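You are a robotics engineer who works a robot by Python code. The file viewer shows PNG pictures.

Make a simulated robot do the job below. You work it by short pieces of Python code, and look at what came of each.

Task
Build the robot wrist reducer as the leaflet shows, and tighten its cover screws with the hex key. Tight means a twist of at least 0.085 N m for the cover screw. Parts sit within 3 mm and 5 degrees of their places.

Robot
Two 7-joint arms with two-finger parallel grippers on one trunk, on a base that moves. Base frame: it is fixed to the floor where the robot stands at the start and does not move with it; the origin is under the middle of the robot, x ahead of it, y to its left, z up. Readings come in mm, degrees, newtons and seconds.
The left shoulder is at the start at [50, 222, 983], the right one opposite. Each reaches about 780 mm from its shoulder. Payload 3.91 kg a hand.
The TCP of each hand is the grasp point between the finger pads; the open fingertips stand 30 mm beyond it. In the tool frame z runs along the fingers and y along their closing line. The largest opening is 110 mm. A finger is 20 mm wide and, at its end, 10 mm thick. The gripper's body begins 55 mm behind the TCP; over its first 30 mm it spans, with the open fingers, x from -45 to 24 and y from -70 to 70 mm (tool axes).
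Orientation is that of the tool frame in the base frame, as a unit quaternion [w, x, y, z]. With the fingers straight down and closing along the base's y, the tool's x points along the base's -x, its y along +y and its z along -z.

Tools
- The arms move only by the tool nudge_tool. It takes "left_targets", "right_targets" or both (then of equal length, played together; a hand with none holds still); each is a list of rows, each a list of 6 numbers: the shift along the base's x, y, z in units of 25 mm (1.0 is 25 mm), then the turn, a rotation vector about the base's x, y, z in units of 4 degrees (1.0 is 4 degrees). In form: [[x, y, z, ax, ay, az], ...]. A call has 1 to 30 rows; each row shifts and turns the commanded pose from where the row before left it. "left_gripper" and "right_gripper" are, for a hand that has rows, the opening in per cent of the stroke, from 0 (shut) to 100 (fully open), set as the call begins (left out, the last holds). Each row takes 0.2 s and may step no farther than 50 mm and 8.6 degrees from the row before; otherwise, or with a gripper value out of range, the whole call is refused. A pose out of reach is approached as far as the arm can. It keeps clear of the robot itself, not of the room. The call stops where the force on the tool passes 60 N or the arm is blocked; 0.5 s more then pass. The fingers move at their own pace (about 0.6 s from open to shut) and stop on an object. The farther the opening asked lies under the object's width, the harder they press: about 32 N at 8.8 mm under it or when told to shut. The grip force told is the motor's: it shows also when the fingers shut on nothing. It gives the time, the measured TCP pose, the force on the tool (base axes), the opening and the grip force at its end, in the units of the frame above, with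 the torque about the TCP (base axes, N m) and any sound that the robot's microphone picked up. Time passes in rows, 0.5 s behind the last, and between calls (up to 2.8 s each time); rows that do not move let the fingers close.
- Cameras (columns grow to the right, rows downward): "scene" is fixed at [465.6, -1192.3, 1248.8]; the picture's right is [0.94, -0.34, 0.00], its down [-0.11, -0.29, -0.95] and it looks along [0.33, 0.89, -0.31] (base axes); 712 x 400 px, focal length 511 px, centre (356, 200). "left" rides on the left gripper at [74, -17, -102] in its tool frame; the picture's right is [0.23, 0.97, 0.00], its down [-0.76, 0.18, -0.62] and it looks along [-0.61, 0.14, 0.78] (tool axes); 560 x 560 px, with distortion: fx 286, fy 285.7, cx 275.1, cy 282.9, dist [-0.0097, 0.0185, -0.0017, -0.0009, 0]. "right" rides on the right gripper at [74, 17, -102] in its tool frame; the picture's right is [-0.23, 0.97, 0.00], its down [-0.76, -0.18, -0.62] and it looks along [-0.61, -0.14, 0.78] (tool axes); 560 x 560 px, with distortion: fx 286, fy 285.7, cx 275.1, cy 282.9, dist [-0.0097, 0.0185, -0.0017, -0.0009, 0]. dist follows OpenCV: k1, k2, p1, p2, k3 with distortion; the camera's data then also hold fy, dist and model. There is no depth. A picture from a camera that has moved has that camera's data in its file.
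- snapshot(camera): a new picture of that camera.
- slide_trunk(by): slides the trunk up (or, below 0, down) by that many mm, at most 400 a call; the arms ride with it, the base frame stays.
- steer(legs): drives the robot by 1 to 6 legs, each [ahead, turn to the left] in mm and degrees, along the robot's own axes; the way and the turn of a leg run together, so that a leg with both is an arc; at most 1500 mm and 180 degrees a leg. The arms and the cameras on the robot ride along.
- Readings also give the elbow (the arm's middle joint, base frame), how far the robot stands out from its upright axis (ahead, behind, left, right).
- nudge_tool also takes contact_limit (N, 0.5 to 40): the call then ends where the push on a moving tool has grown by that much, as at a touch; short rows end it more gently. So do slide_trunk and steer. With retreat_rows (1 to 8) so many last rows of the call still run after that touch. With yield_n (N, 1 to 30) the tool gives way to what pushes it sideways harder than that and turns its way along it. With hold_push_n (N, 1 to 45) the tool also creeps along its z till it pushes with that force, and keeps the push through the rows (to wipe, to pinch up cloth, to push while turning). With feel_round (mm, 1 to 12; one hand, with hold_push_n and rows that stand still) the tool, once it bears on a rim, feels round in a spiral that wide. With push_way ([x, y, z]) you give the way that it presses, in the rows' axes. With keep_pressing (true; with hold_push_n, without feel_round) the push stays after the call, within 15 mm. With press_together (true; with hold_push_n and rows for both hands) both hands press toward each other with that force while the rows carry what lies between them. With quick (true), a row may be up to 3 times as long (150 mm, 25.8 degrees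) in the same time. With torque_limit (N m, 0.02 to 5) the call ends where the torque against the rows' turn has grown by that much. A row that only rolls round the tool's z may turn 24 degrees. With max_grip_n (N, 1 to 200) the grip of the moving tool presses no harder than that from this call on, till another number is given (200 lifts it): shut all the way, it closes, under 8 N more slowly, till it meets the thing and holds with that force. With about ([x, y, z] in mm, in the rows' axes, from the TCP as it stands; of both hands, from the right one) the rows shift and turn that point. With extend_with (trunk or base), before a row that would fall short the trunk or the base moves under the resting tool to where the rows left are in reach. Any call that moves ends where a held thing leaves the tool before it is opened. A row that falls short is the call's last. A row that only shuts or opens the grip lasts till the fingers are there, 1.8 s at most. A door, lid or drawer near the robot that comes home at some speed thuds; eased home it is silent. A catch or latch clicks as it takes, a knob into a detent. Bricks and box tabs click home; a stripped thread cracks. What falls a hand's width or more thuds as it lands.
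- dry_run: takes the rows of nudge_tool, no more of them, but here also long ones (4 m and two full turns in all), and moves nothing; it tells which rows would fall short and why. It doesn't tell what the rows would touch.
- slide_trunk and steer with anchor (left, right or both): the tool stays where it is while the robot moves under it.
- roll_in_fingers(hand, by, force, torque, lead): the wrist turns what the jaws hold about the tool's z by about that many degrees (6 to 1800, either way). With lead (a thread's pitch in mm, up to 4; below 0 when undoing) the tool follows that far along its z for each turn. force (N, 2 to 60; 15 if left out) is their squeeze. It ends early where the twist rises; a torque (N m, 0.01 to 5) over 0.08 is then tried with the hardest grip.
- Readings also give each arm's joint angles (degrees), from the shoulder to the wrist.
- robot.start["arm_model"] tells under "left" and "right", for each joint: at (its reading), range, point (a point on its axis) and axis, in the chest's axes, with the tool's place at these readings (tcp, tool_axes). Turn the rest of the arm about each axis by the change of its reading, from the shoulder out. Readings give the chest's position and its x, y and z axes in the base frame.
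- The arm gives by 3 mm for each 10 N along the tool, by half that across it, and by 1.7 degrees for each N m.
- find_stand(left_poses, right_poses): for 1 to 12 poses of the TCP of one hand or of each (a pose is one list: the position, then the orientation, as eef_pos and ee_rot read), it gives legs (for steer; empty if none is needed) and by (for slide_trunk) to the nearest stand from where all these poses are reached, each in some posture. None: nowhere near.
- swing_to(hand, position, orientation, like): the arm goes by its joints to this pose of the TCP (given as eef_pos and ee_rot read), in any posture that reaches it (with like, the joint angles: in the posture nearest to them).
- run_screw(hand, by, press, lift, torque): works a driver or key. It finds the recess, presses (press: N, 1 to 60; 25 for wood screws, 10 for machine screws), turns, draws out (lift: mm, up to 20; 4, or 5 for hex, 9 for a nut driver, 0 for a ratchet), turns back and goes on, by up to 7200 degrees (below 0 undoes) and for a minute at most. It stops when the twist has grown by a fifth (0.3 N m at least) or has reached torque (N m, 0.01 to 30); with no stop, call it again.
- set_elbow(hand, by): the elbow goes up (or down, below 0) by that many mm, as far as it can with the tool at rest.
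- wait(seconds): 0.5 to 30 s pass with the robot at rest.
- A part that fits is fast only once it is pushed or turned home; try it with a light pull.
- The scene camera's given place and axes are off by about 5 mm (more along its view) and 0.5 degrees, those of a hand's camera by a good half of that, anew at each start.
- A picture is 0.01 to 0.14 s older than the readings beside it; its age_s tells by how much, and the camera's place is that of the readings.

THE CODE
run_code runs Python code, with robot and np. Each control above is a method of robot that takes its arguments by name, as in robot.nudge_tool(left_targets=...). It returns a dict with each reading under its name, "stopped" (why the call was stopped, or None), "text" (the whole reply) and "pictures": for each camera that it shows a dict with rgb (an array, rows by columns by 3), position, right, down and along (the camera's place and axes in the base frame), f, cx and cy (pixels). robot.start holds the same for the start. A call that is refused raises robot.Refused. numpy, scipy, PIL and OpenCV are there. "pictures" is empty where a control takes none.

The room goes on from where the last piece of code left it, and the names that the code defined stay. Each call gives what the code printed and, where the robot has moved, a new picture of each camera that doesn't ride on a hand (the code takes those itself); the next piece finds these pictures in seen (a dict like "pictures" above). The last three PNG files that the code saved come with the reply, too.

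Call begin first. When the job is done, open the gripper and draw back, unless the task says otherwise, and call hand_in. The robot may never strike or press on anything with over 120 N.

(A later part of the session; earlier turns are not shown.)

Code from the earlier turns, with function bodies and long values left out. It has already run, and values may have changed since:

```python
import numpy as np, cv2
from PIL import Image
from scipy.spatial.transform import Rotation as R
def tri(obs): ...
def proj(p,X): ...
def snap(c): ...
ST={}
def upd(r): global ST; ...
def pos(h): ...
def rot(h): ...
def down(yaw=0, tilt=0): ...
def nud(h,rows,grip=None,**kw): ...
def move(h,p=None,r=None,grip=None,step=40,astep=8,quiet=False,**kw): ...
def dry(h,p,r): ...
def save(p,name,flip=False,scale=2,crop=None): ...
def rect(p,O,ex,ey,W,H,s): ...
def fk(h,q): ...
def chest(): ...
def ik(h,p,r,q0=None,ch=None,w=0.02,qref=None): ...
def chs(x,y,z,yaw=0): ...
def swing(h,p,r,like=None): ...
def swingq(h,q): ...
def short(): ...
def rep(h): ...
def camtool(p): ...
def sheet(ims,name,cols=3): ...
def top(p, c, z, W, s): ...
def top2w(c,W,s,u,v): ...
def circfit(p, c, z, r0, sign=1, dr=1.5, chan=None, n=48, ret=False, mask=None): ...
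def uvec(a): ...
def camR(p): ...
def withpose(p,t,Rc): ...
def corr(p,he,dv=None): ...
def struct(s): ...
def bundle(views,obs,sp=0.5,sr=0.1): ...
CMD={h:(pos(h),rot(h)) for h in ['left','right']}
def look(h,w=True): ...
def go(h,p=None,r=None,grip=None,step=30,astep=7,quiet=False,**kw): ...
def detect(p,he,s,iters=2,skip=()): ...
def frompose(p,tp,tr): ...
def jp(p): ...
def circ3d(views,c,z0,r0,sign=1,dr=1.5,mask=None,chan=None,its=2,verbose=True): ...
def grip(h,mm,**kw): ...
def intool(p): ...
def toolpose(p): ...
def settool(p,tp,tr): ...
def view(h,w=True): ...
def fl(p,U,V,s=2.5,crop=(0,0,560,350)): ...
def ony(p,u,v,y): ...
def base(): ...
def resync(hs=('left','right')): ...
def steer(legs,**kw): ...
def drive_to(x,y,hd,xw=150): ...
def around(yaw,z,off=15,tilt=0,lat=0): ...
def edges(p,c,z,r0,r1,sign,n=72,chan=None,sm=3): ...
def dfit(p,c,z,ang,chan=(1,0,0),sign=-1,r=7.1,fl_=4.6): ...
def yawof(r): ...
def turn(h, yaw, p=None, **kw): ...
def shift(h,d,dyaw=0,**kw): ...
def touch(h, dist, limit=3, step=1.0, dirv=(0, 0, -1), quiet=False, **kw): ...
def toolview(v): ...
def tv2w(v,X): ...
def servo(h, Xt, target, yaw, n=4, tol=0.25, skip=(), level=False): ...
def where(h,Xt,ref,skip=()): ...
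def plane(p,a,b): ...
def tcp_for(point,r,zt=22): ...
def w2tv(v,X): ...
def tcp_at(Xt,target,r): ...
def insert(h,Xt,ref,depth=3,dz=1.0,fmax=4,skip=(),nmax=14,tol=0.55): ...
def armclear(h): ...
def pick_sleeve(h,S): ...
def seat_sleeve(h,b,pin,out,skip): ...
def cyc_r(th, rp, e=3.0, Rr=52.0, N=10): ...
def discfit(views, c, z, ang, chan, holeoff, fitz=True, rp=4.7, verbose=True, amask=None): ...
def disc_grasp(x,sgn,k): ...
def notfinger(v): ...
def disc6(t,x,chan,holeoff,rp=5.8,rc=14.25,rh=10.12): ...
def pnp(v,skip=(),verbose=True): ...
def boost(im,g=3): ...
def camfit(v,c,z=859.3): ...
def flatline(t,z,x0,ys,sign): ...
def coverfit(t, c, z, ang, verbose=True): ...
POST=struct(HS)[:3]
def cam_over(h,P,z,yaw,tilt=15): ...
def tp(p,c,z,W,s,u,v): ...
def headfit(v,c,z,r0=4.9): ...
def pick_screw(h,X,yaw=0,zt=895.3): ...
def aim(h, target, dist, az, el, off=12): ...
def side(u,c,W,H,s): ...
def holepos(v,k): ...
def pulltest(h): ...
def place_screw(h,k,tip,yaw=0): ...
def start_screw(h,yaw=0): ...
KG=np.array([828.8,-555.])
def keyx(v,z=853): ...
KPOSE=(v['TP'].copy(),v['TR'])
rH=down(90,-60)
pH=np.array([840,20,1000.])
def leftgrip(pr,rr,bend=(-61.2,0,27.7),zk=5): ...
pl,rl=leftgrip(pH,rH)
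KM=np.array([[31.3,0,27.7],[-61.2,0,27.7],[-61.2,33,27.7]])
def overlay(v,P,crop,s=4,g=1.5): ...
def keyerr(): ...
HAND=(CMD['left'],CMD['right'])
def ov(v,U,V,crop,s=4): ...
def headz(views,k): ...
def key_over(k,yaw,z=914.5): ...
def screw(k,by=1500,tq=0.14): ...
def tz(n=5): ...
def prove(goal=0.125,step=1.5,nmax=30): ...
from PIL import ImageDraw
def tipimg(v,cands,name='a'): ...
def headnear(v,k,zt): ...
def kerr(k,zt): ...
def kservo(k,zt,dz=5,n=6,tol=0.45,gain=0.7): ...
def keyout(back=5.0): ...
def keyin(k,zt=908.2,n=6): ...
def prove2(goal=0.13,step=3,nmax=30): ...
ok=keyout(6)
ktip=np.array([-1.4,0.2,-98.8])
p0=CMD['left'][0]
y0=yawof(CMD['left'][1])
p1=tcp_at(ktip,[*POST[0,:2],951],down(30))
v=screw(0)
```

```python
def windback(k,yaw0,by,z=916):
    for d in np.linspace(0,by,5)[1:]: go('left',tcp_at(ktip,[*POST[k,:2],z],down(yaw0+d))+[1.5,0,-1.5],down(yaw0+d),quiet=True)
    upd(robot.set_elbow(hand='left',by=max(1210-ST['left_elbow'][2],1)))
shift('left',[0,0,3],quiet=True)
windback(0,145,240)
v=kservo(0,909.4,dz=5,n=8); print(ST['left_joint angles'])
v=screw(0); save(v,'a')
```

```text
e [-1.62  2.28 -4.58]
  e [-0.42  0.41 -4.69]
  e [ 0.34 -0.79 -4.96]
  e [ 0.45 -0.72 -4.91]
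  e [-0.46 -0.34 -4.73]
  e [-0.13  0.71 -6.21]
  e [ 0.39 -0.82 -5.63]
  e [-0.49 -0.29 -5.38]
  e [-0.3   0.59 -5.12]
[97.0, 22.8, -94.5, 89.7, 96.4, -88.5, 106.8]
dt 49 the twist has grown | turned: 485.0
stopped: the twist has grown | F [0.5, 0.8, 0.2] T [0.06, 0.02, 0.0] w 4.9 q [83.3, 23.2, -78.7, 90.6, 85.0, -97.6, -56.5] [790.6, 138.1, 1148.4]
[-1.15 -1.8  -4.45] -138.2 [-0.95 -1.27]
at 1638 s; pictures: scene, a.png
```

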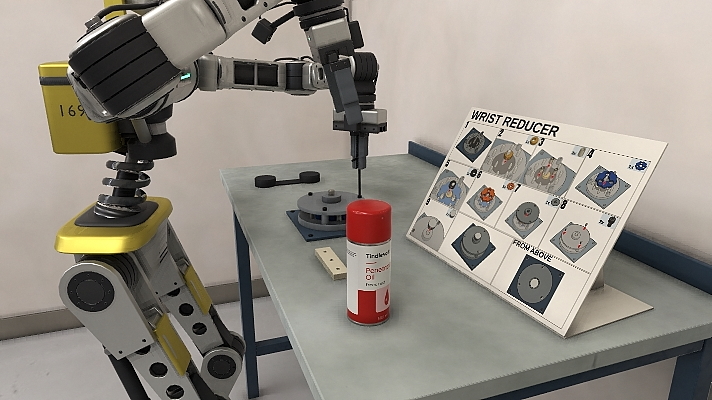

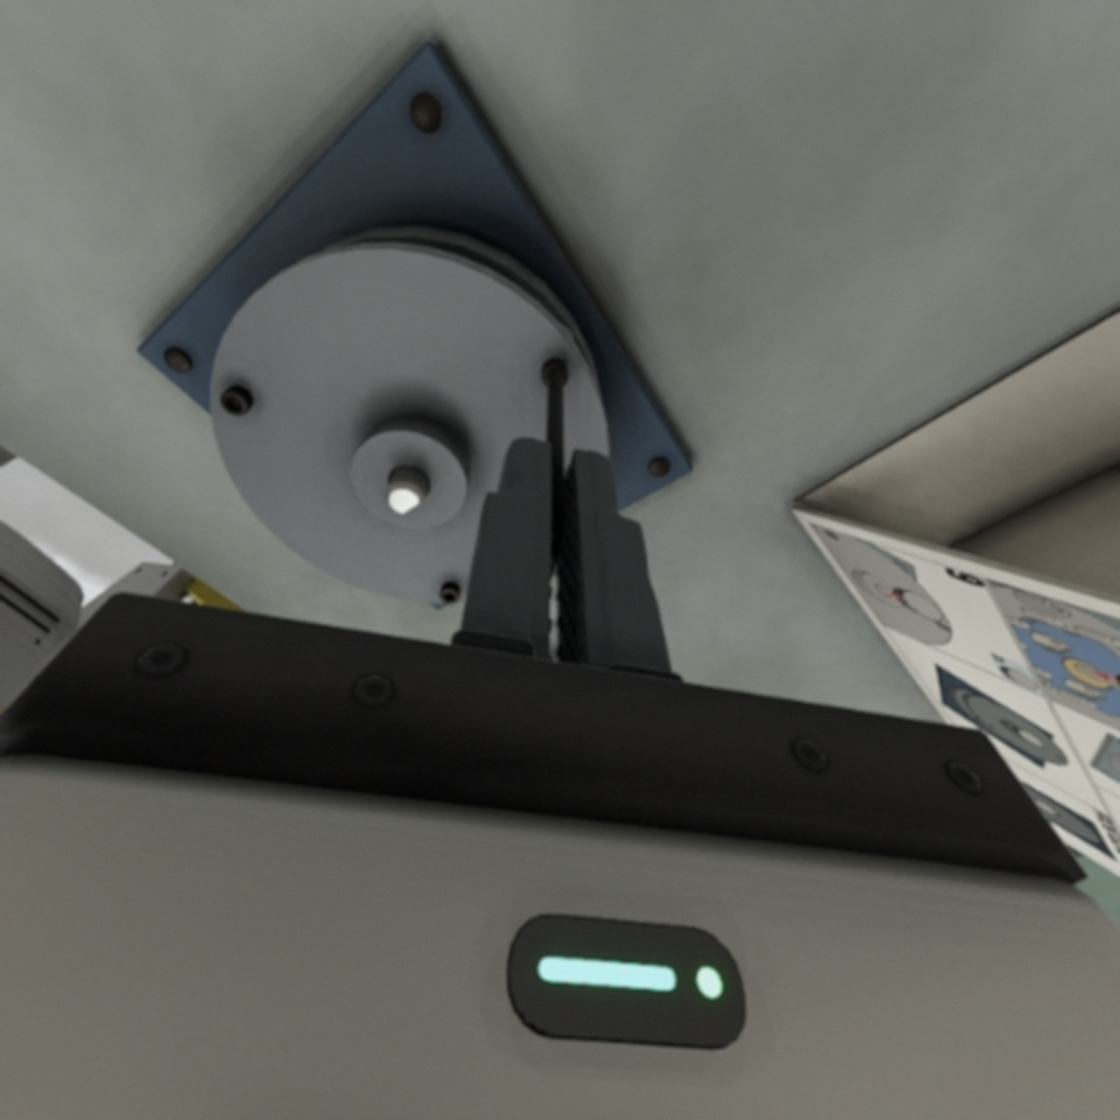

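```python
def prove2(goal=0.13,step=3,nmax=34):
    a=0; F=np.zeros(3)
    for i in range(nmax):
        if ST['left_joint angles'][6]<-163: print('wrist limit'); return a,None
        shift('left',[0.15*F[0],0.15*F[1],0],-step,quiet=True); a+=step; snd='crack' in ST['text']; T,F=tz(3)
        print(a,round(T[2],3),F,end=' | ')
        if snd: print('CRACK'); return a,None
        if T[2]>goal-0.005:
            T,F=tz(8); print('held',round(T[2],3))
            if T[2]>goal-0.005: return a,T[2]
    return a,None
print(prove2()); print(ST['left_joint angles'])
```

```text
3 -0.003 [-0.27  0.2   1.97] | 6 0.06 [-0.77  0.63  2.87] | 9 0.067 [0.13 0.3  2.13] | 12 0.11 [-0.2   0.33  0.27] | 15 0.12 [ 0.07 -0.8   1.9 ] | 18 0.113 [0.57 1.27 3.03] | 21 0.113 [-0.3  -0.03 -0.3 ] | 24 0.107 [-0.9   0.3  -0.17] | 27 0.087 [ 0.7  -0.2   0.57] | 30 0.147 [ 0.53 -0.13 -3.2 ] | held 0.097
33 0.15 [ 0.13  1.33 -0.07] | held 0.129
(33, np.float64(0.12875))
[83.6, 22.7, -78.9, 89.5, 85.4, -98.3, -89.9]
at 1669 s; pictures: scene
```

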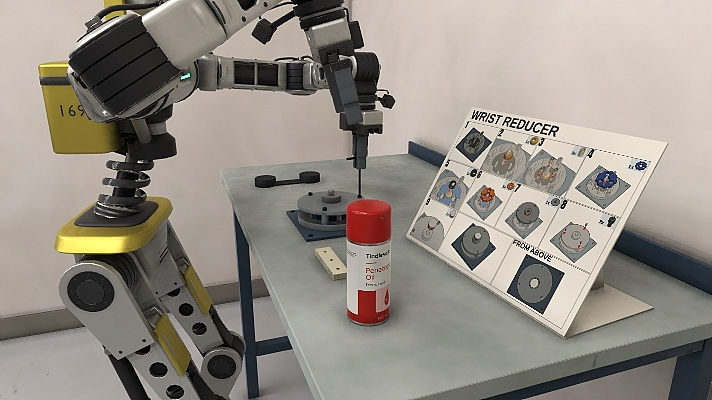

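```python
print(prove2(goal=0.145,nmax=8)); print(ST['left_joint angles'])
```

```text
3 0.143 [1.27 1.73 0.23] | held 0.145
(3, np.float64(0.14500000000000002))
[83.6, 22.5, -79.0, 89.2, 85.5, -98.5, -93.1]
at 1675 s; pictures: scene
```

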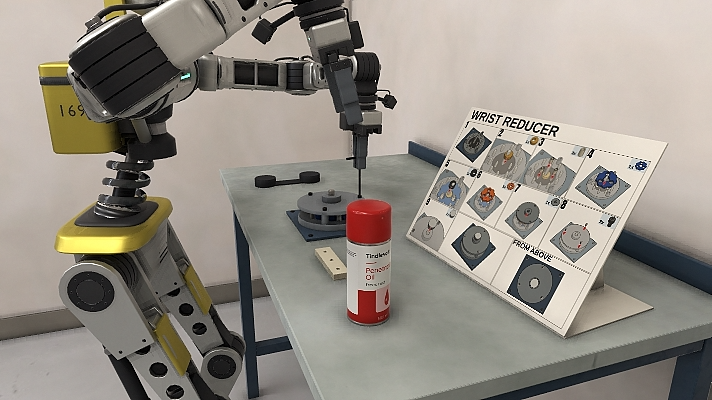

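```python
ok=keyout(6); print(ok); yaw0_end=yawof(rot('left'))
if ok:
    go('left',CMD['left'][0]*[1,1,0]+[0,0,1050],quiet=True)
    v=view('left'); tipimg(v,[ktip,[-3.6,0.2,-98.8]],'b'); save(v,'a')
print(HAND)
```

```text
back 0.12 [1.25 0.9  0.15]
  back 0.035 [1.   2.25 0.4 ]
  back -0.005 [ 0.85  0.8  -0.35]
  back 0.015 [0.25 2.05 0.45]
left t=1684.8 pos=[ 848.6 -145.1 1009. ] ypr=[-168.3    -1.46    0.77] F=[0.2, 1.4, -0.1] T=[-0.02, -0.02, 0.01] w=4.5 g=31.9 stop=None
True
((array([ 839.48,   75.69, 1043.86]), Rotation.from_matrix(array([[ 1.  , -0.01, -0.  ],
                            [-0.01, -0.87, -0.5 ],
                            [-0.  ,  0.5 , -0.87]]))), (array([ 840.,   20., 1000.]), Rotation.from_matrix(array([[-0.  , -1.  ,  0.  ],
                            [-0.5 ,  0.  ,  0.87],
                            [-0.87,  0.  , -0.5 ]]))))
at 1686 s; pictures: scene, b.png, a.png
```

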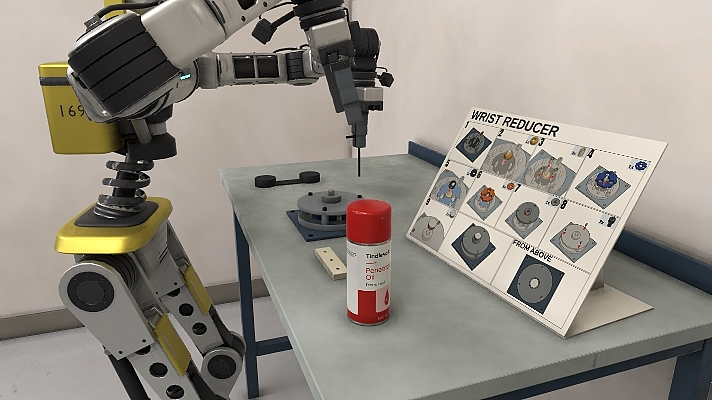

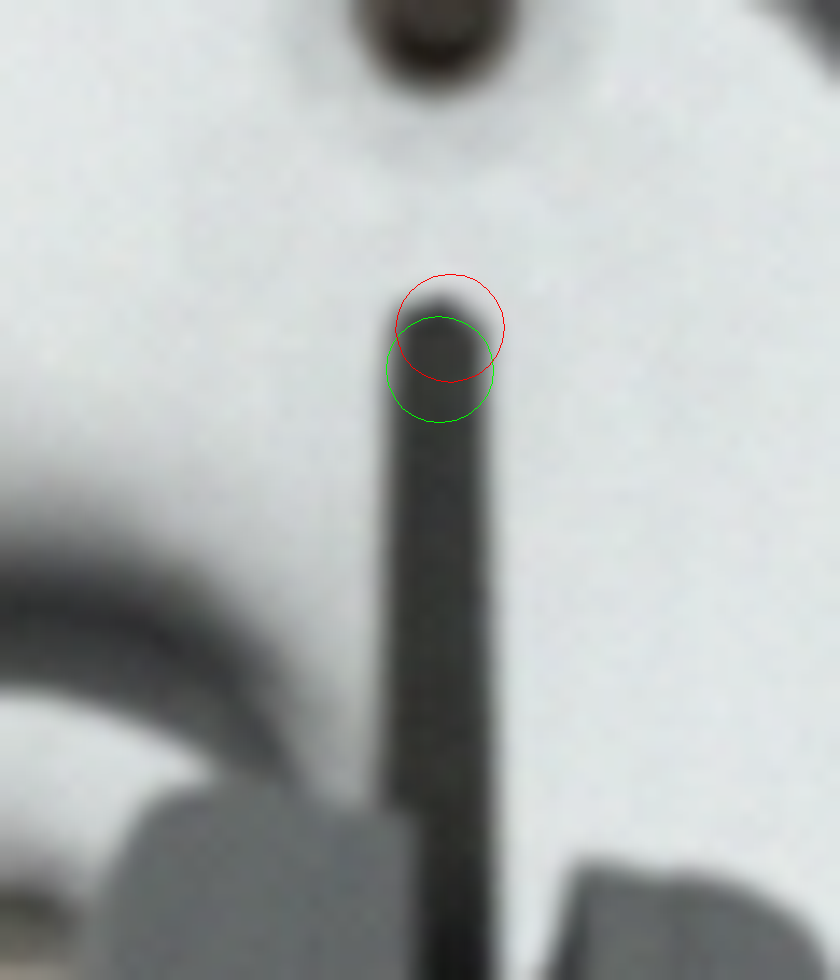

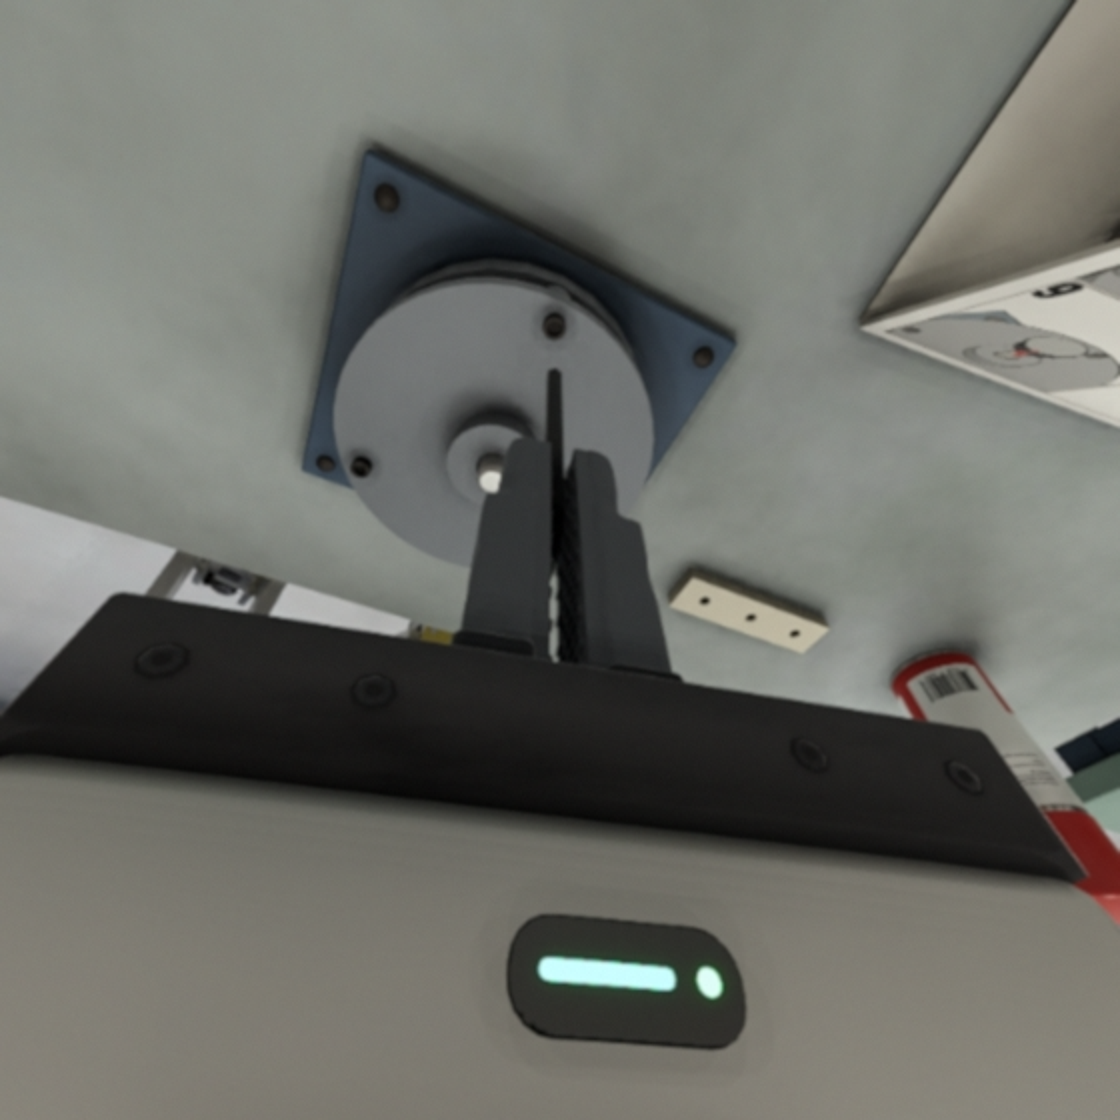

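```python
ktip=np.array([-2.3,0.0,-98.8])
p0=CMD['left'][0]; y0=yawof(CMD['left'][1]); yw=-44; p1=tcp_at(ktip,[*POST[1,:2],951],down(yw)); p1[2]=1050
for s in (1/3,2/3,1): go('left',p0+(p1-p0)*s,down(y0+(yw-y0)*s),quiet=True)
upd(robot.set_elbow(hand='left',by=max(1210-ST['left_elbow'][2],1)))
go('left',p1-[0,0,25],step=8)
v=kservo(1,908.2,dz=2.5,n=8)
def keyin(k,zt=908.2,n=8):
    for i in range(n):
        v,e=kerr(k,zt); d=e[2]
        t=touch('left',max(5.5-d,1),limit=2.5,step=0.5,quiet=True)
        v,e=kerr(k,zt); print(' touch',t,'e',e,'F',ST['left_force'],pos('left'))
        if e[2]>3.6: return True
        shift('left',[e[0]*0.7,e[1]*0.7,1.0],quiet=True)
    return False
ok=keyin(1); print(ok)
```

```text
left t=1693.0 pos=[ 750.6  -90.5 1026.2] ypr=[-44.05   0.15   0.06] F=[1.2, -0.7, -0.5] T=[0.02, 0.01, -0.03] w=4.5 g=31.9 stop=None
  e [  0.59   0.42 -19.57]
  e [-0.4  -0.1  -1.29]
 touch True e [-1.    1.37  0.43] F [0.0, 0.3, 0.3] [ 750.7  -91.8 1005.6]
 touch True e [-0.57  0.35  4.71] F [0.6, -0.4, 0.6] [ 749.6  -91.6 1001.6]
True
at 1703 s; pictures: scene
```

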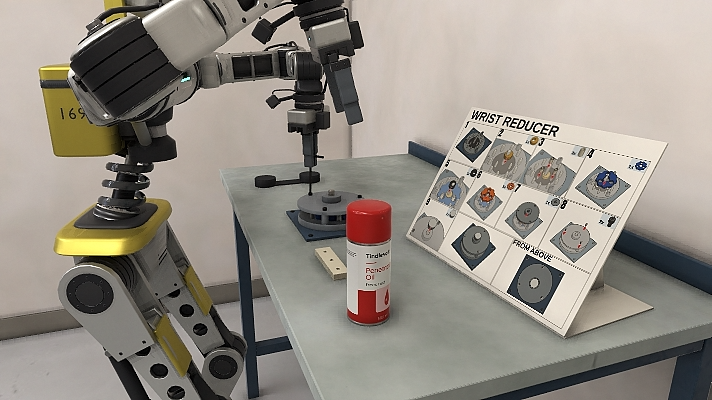

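```python
print(prove2(goal=0.135,step=1.5,nmax=16), yawof(rot('left')))
```

```text
1.5 0.04 [ 0.33  0.13 -0.  ] | 3.0 0.083 [ 0.77  0.03 -2.83] | 4.5 0.107 [-0.07  0.1  -0.57] | 6.0 0.143 [-0.9  -1.   -0.63] | held 0.074
7.5 0.183 [ 0.3   0.7  -0.27] | held 0.115
9.0 0.15 [-0.5 -0.9 -0.2] | held 0.128
10.5 0.187 [-0.97 -0.7  -0.1 ] | held 0.14
(10.5, np.float64(0.14)) -54.513810073013914
at 1733 s; pictures: scene
```

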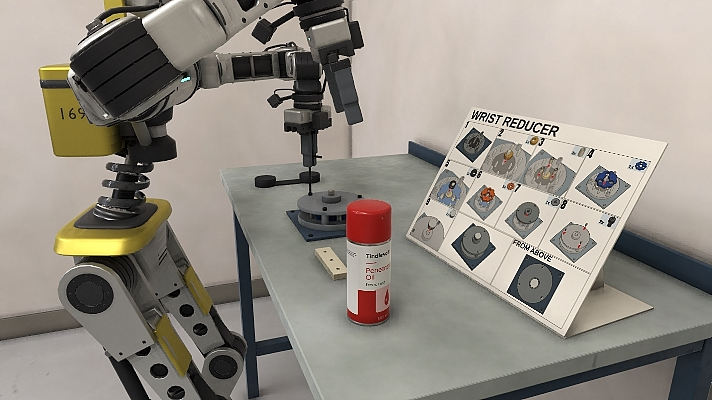

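```python
ok=keyout(6); print(ok)
if ok:
    go('left',CMD['left'][0]*[1,1,0]+[0,0,1060],quiet=True)
    v=view('left'); tipimg(v,[ktip],'b')
print(pH,rH.as_quat(),pl,KG,KPOSE,KM)
print(ST['right_joint angles'],ST['right_elbow'],pos('right'),base())
```

```text
back 0.07 [-0.55  0.55  0.15]
  back 0.02 [-0.6  -0.35 -2.6 ]
  back 0.0 [-0.95  0.55 -0.15]
  back -0.005 [-0.2  -0.05 -0.35]
left t=1743.0 pos=[ 750.3  -89.8 1008.8] ypr=[-48.77  -0.06   0.15] F=[-0.1, 1.1, 0.8] T=[-0.01, -0.01, 0.0] w=4.6 g=31.7 stop=None
True
[ 840.   20. 1000.] [-0.61  0.61  0.35  0.35] [ 840.     77.09 1043.48] [ 828.8 -555. ] (array([ 829.93, -555.57,  880.45]), Rotation.from_matrix(array([[-0.,  1., -0.],
                            [ 1.,  0.,  0.],
                            [ 0., -0., -1.]]))) [[ 31.3   0.   27.7]
 [-61.2   0.   27.7]
 [-61.2  33.   27.7]]
[109.1, 67.4, -76.2, 110.8, 98.9, -105.0, 40.0] [429.3, -606.0, 1221.5] [ 697.  -487.9 1171.2] (np.float64(386.1), np.float64(-87.8), np.float64(-15.129987126690736))
at 1744 s; pictures: scene, b.png
```

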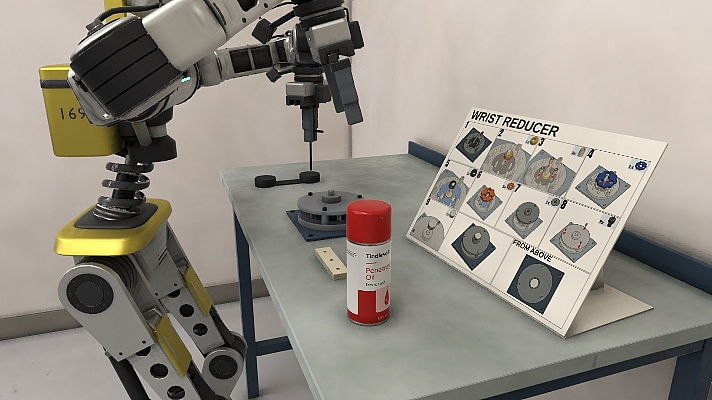

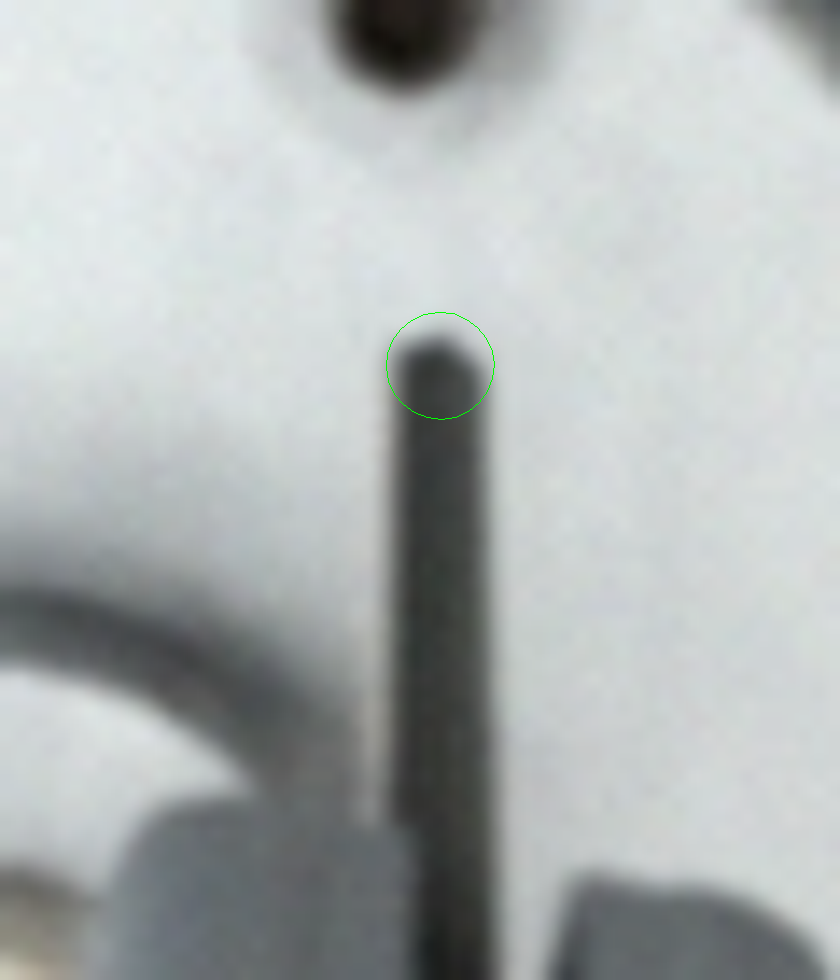

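```python
pL,rL=HAND[0]
go('left',[820,40,1075],down(-100,-15),quiet=True)
print(dry('left',pL,rL)); go('left',pL,rL)
print(ST['left_joint angles'],ST['left_elbow'])
resync(['right'])
go('right',[760,-300,1150],down(20,-15),quiet=True); print(armclear('right'))
go('right',[840,-120,1070],down(45,-15),quiet=True); print(armclear('right'),ST['right_elbow'])
pre=pH-rH.apply([0,0,45]); print(dry('right',pre,rH))
go('right',pre,rH,grip=20/110*100); print(armclear('right'),ST['right_elbow'])
vr=view('right'); vl=view('left'); save(vr,'a'); save(vl,'b')
```

```text
every row is in reach
left t=1749.4 pos=[ 838.2   75.4 1043.8] ypr=[179.53   0.01  29.8 ] F=[-0.4, -0.1, 0.2] T=[0.0, -0.04, 0.0] w=4.6 g=32.2 stop=None
[78.4, 79.1, -69.8, 113.8, 111.2, -76.2, -131.7] [639.1, 372.9, 1163.0]
253
229 [661.1, -399.3, 1208.9]
every row is in reach
right t=1755.4 pos=[ 840.1  -17.7 1022.5] ypr=[ 89.44 -60.09   0.33] F=[-0.1, -0.4, 0.2] T=[0.01, -0.01, 0.03] w=20.5 g=0.1 stop=None
153 [645.0, -391.0, 1068.3]
at 1756 s; pictures: scene, a.png, b.png
```

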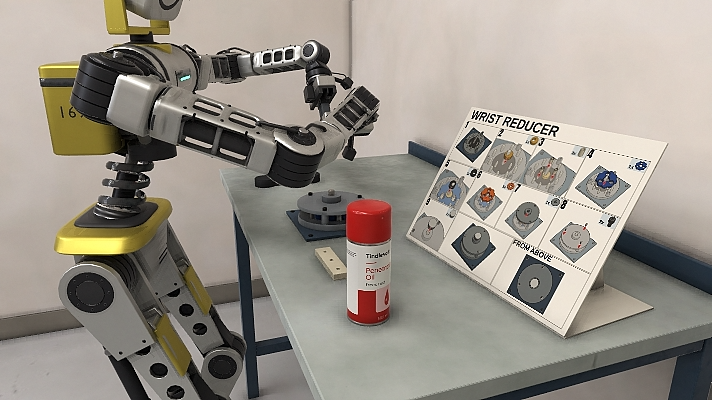

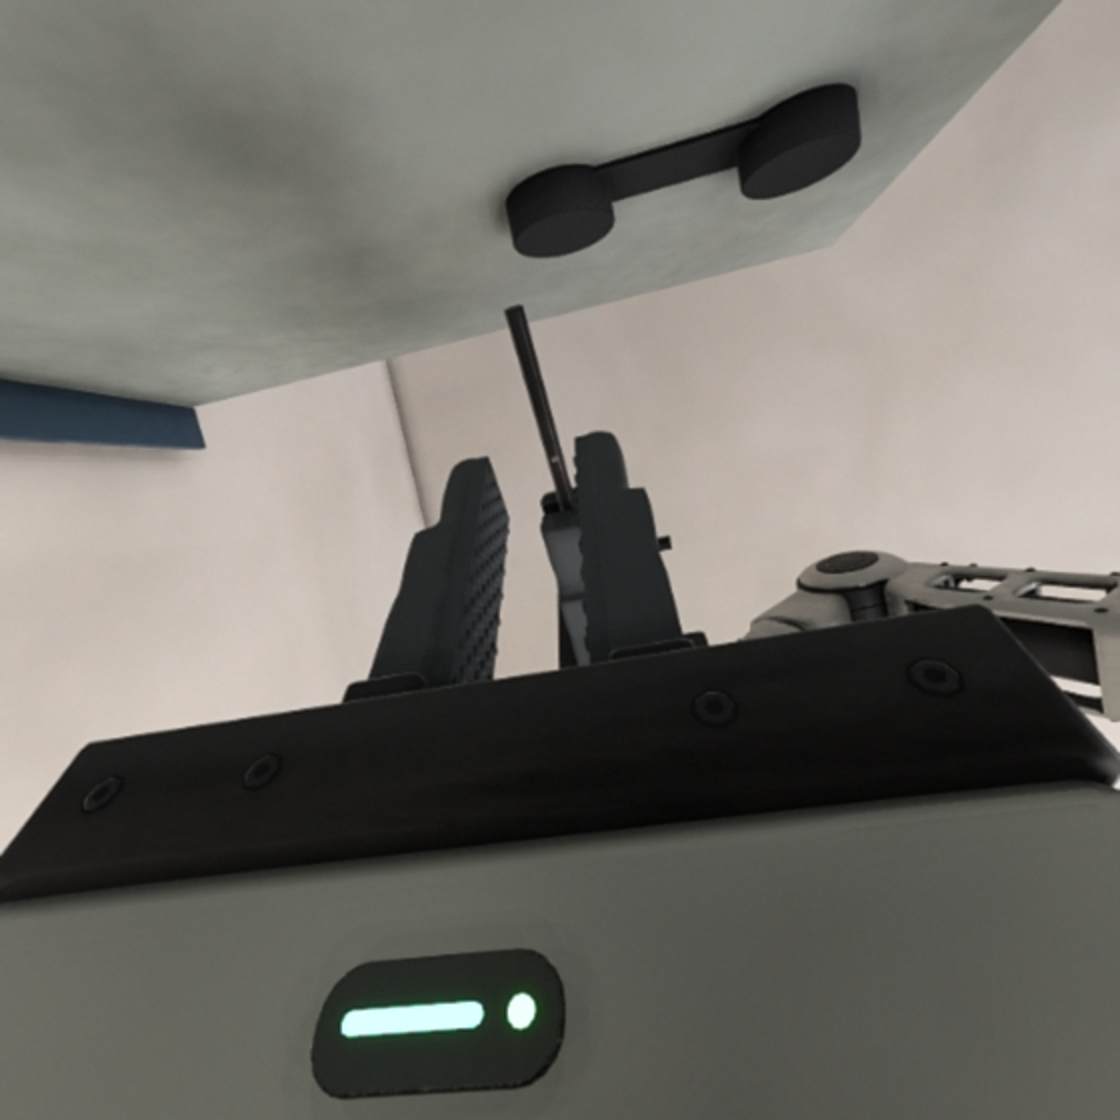

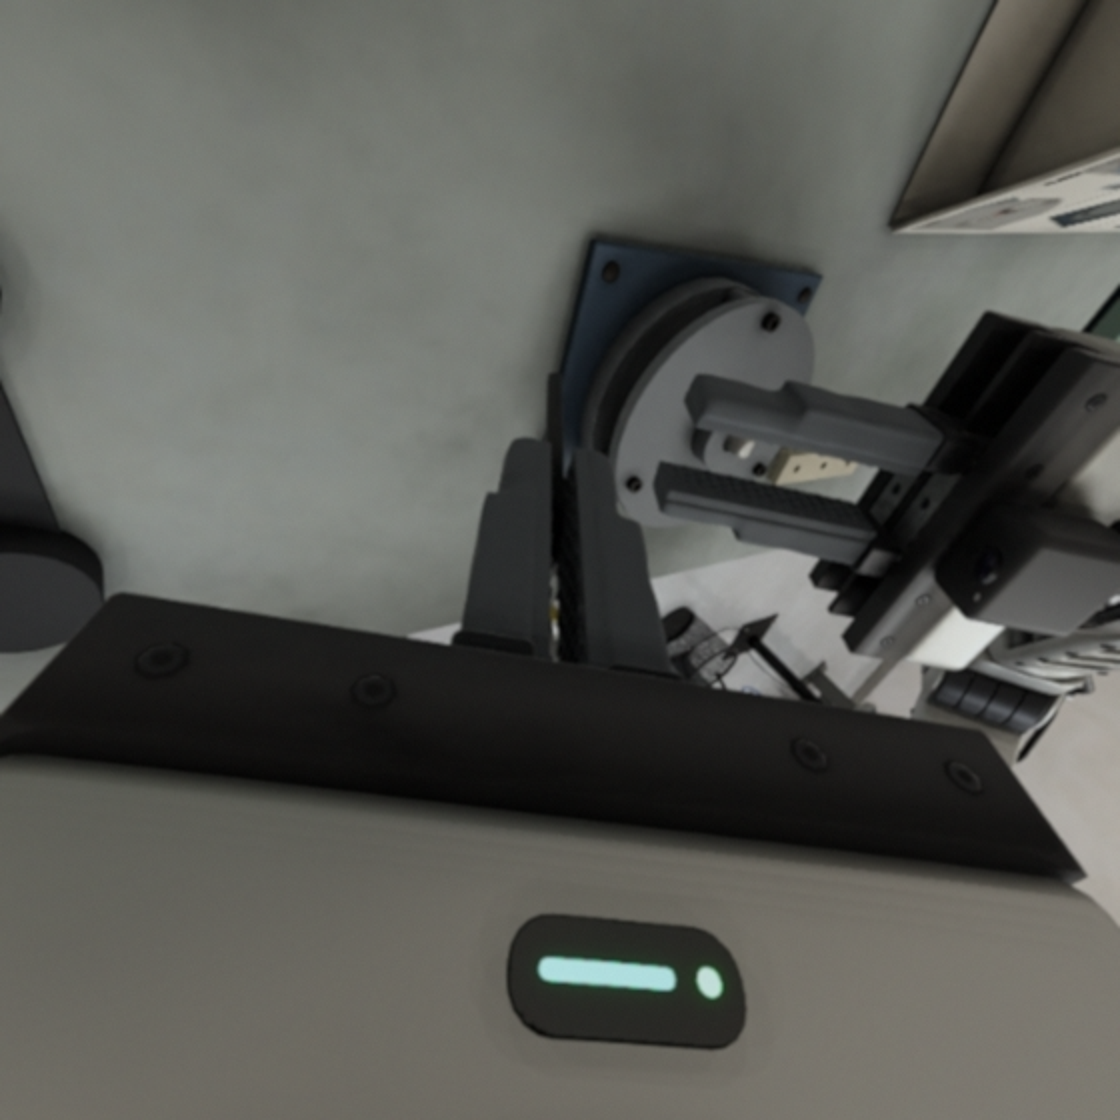

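```python
def keyinright(show=None):
    vr=view('right'); vl=view('left')
    tip=tv2w(vl,ktip); topk=tv2w(vl,[0.5,0,-6]); 
    a=vr['TR'].inv().apply(tip-vr['TP']); b=vr['TR'].inv().apply(topk-vr['TP'])
    if show:
        im=Image.fromarray(vr['rgb']).crop((200,80,360,320)).resize((800,1200),Image.BICUBIC); d=ImageDraw.Draw(im)
        for s in np.linspace(0,1,8):
            u=proj(vr,tip+(topk-tip)*s)[0]; x=(u[0]+0.5-200)*5; y=(u[1]+0.5-80)*5; d.ellipse([x-3,y-3,x+3,y+3],outline='lime')
        im.save(show+'.png')
    return a,b,vr,vl
a,b,vr,vl=keyinright('a'); print(a,b)
go('right',pH-rH.apply([0,0,12]),rH,step=5,contact_limit=4)
a,b,vr,vl=keyinright('b'); print(a,b); save(vl,'c',crop=(200,140,420,320),scale=5)
```

```text
[33.48 -0.   70.89] [-59.32   2.77  70.64]
right t=1759.2 pos=[ 840.6    9.5 1005.3] ypr=[ 89.5  -59.98   0.38] F=[-0.5, 0.6, 0.5] T=[-0.01, -0.01, 0.01] w=20.5 g=0.0 stop=None
[31.71  0.33 38.6 ] [-61.08   3.27  38.41]
at 1760 s; pictures: scene, a.png, b.png, c.png
```

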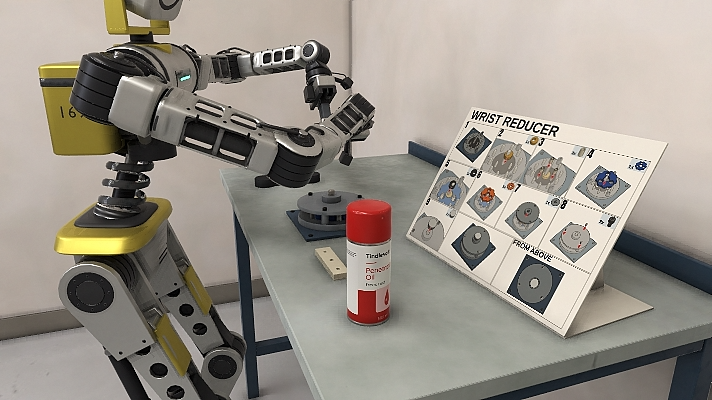

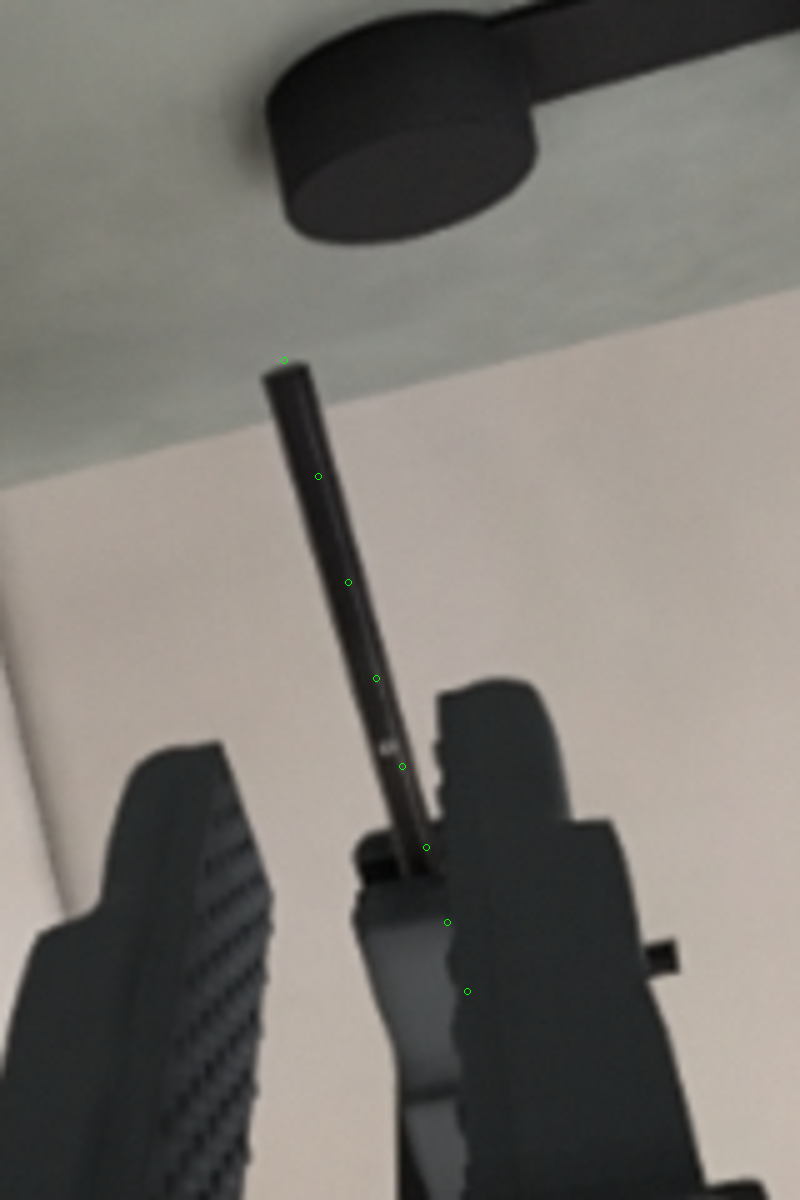

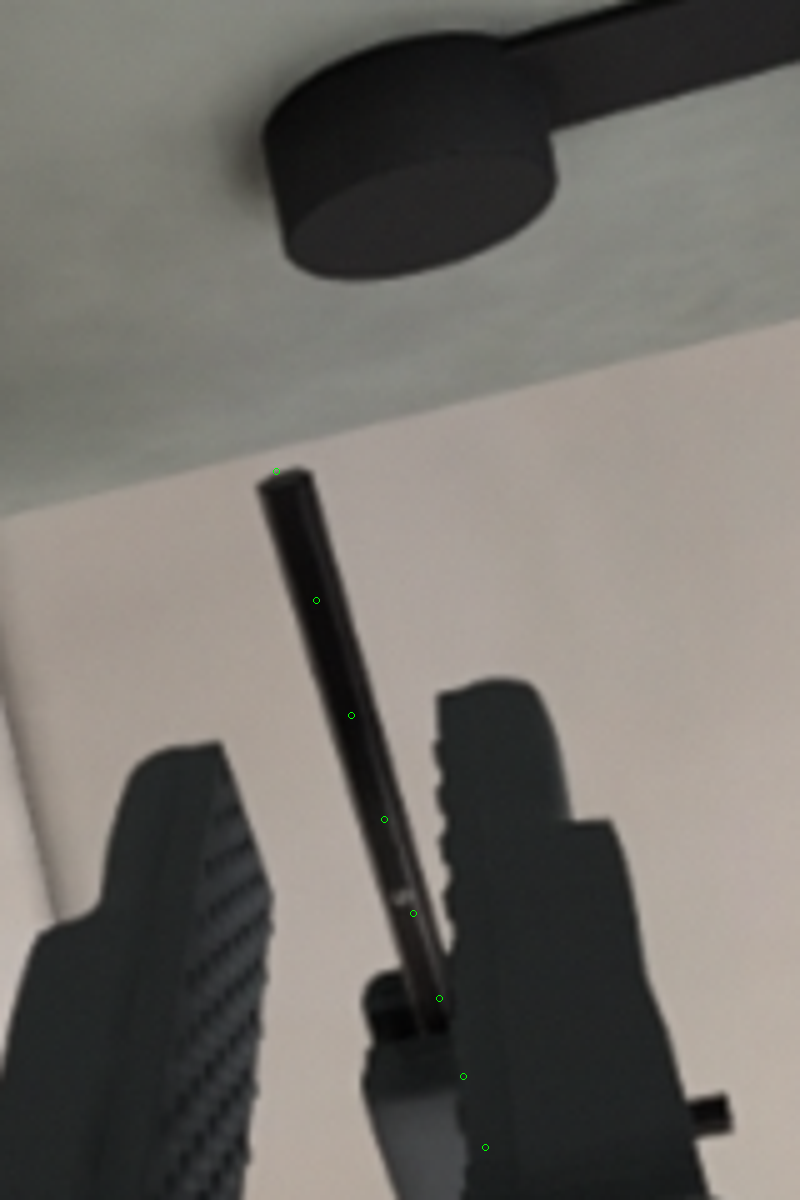

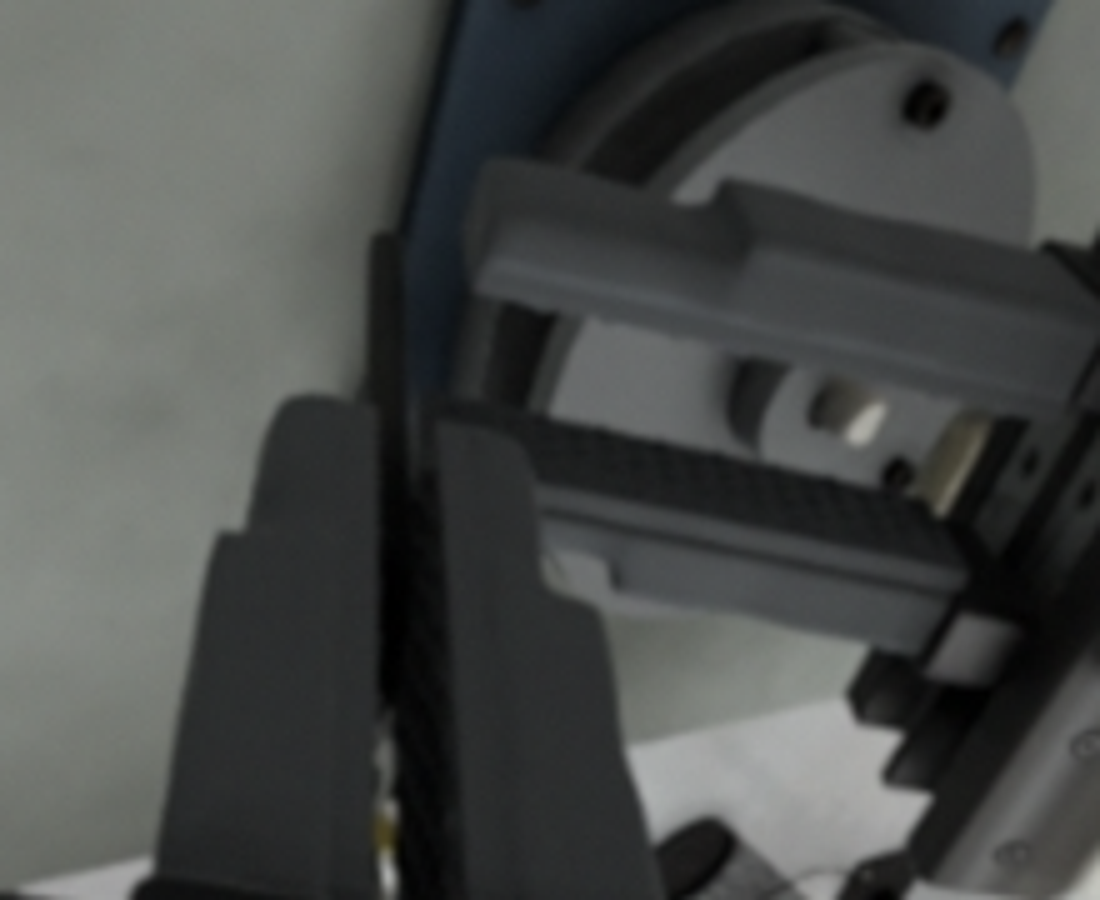

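```python
p0,r0=CMD['right']; r1=r0*R.from_euler('z',-1.3,degrees=True)
go('right',p0+r0.apply([0,1.3,12.8]),r1,step=2,contact_limit=4)
a,b,vr,vl=keyinright('b'); print(a,b); save(vl,'c',crop=(200,140,420,320),scale=5)
```

```text
right t=1762.0 pos=[838.7  20.9 998.6] ypr=[ 92.51 -59.96  -1.91] F=[0.1, 0.1, -0.2] T=[-0.04, 0.03, -0.04] w=20.5 g=0.0 stop=None
[31.96 -1.51 25.49] [-60.88  -1.09  25.33]
at 1763 s; pictures: scene, b.png, c.png
```

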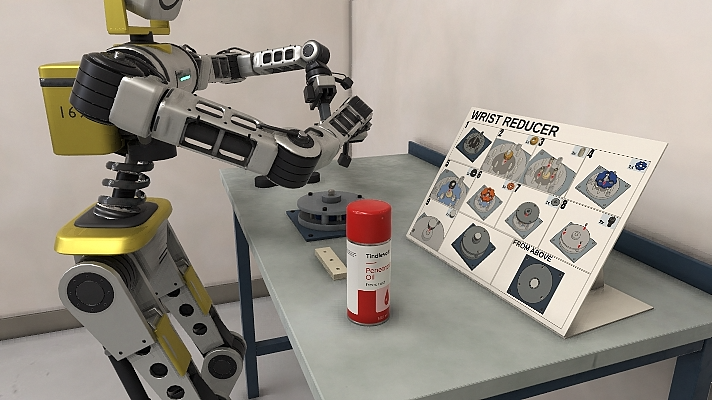

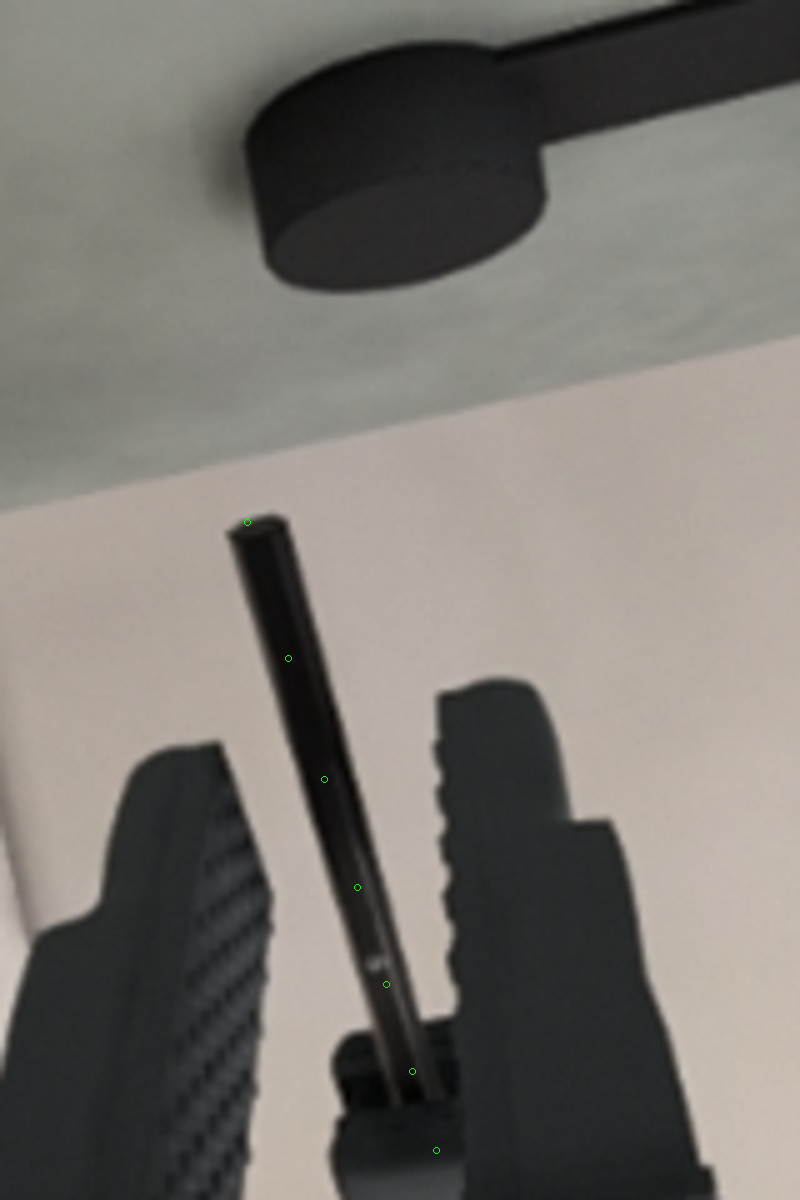

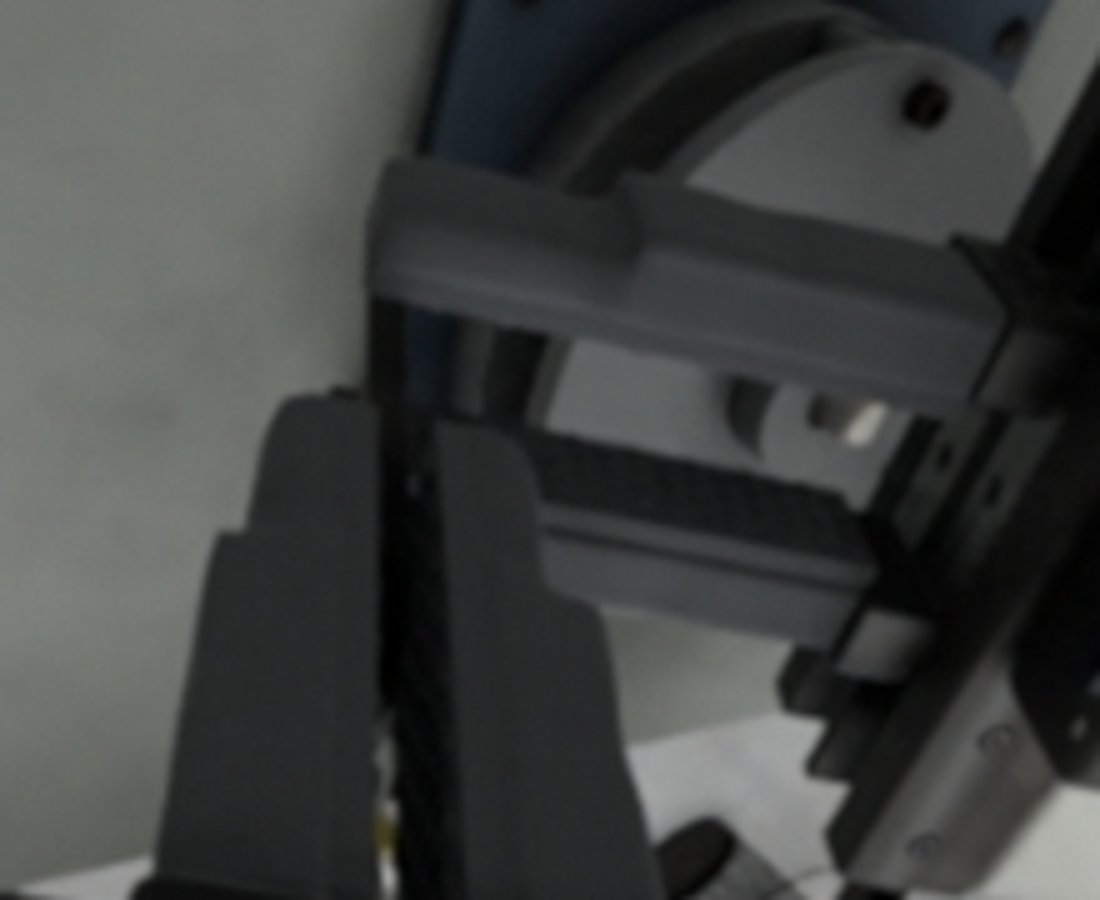

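```python
grip('right',9); grip('right',0); upd(robot.wait(seconds=1)); rep('right'); rep('left')
a,b,vr,vl=keyinright('b'); print(a,b); save(vl,'c',crop=(200,140,420,320),scale=5)
```

```text
right t=1766.0 pos=[839.2  20.6 998.7] ypr=[ 92.09 -60.01  -1.68] F=[1.8, -0.1, -0.1] T=[-0.03, 0.09, -0.09] w=4.3 g=32.0 stop=None
left t=1766.0 pos=[ 837.9   75.4 1043.6] ypr=[179.53   0.01  29.8 ] F=[-2.0, -0.7, 0.5] T=[0.02, -0.07, -0.02] w=4.5 g=31.8 stop=None
[30.79 -0.55 25.73] [-62.05   0.13  25.62]
at 1767 s; pictures: scene, b.png, c.png
```

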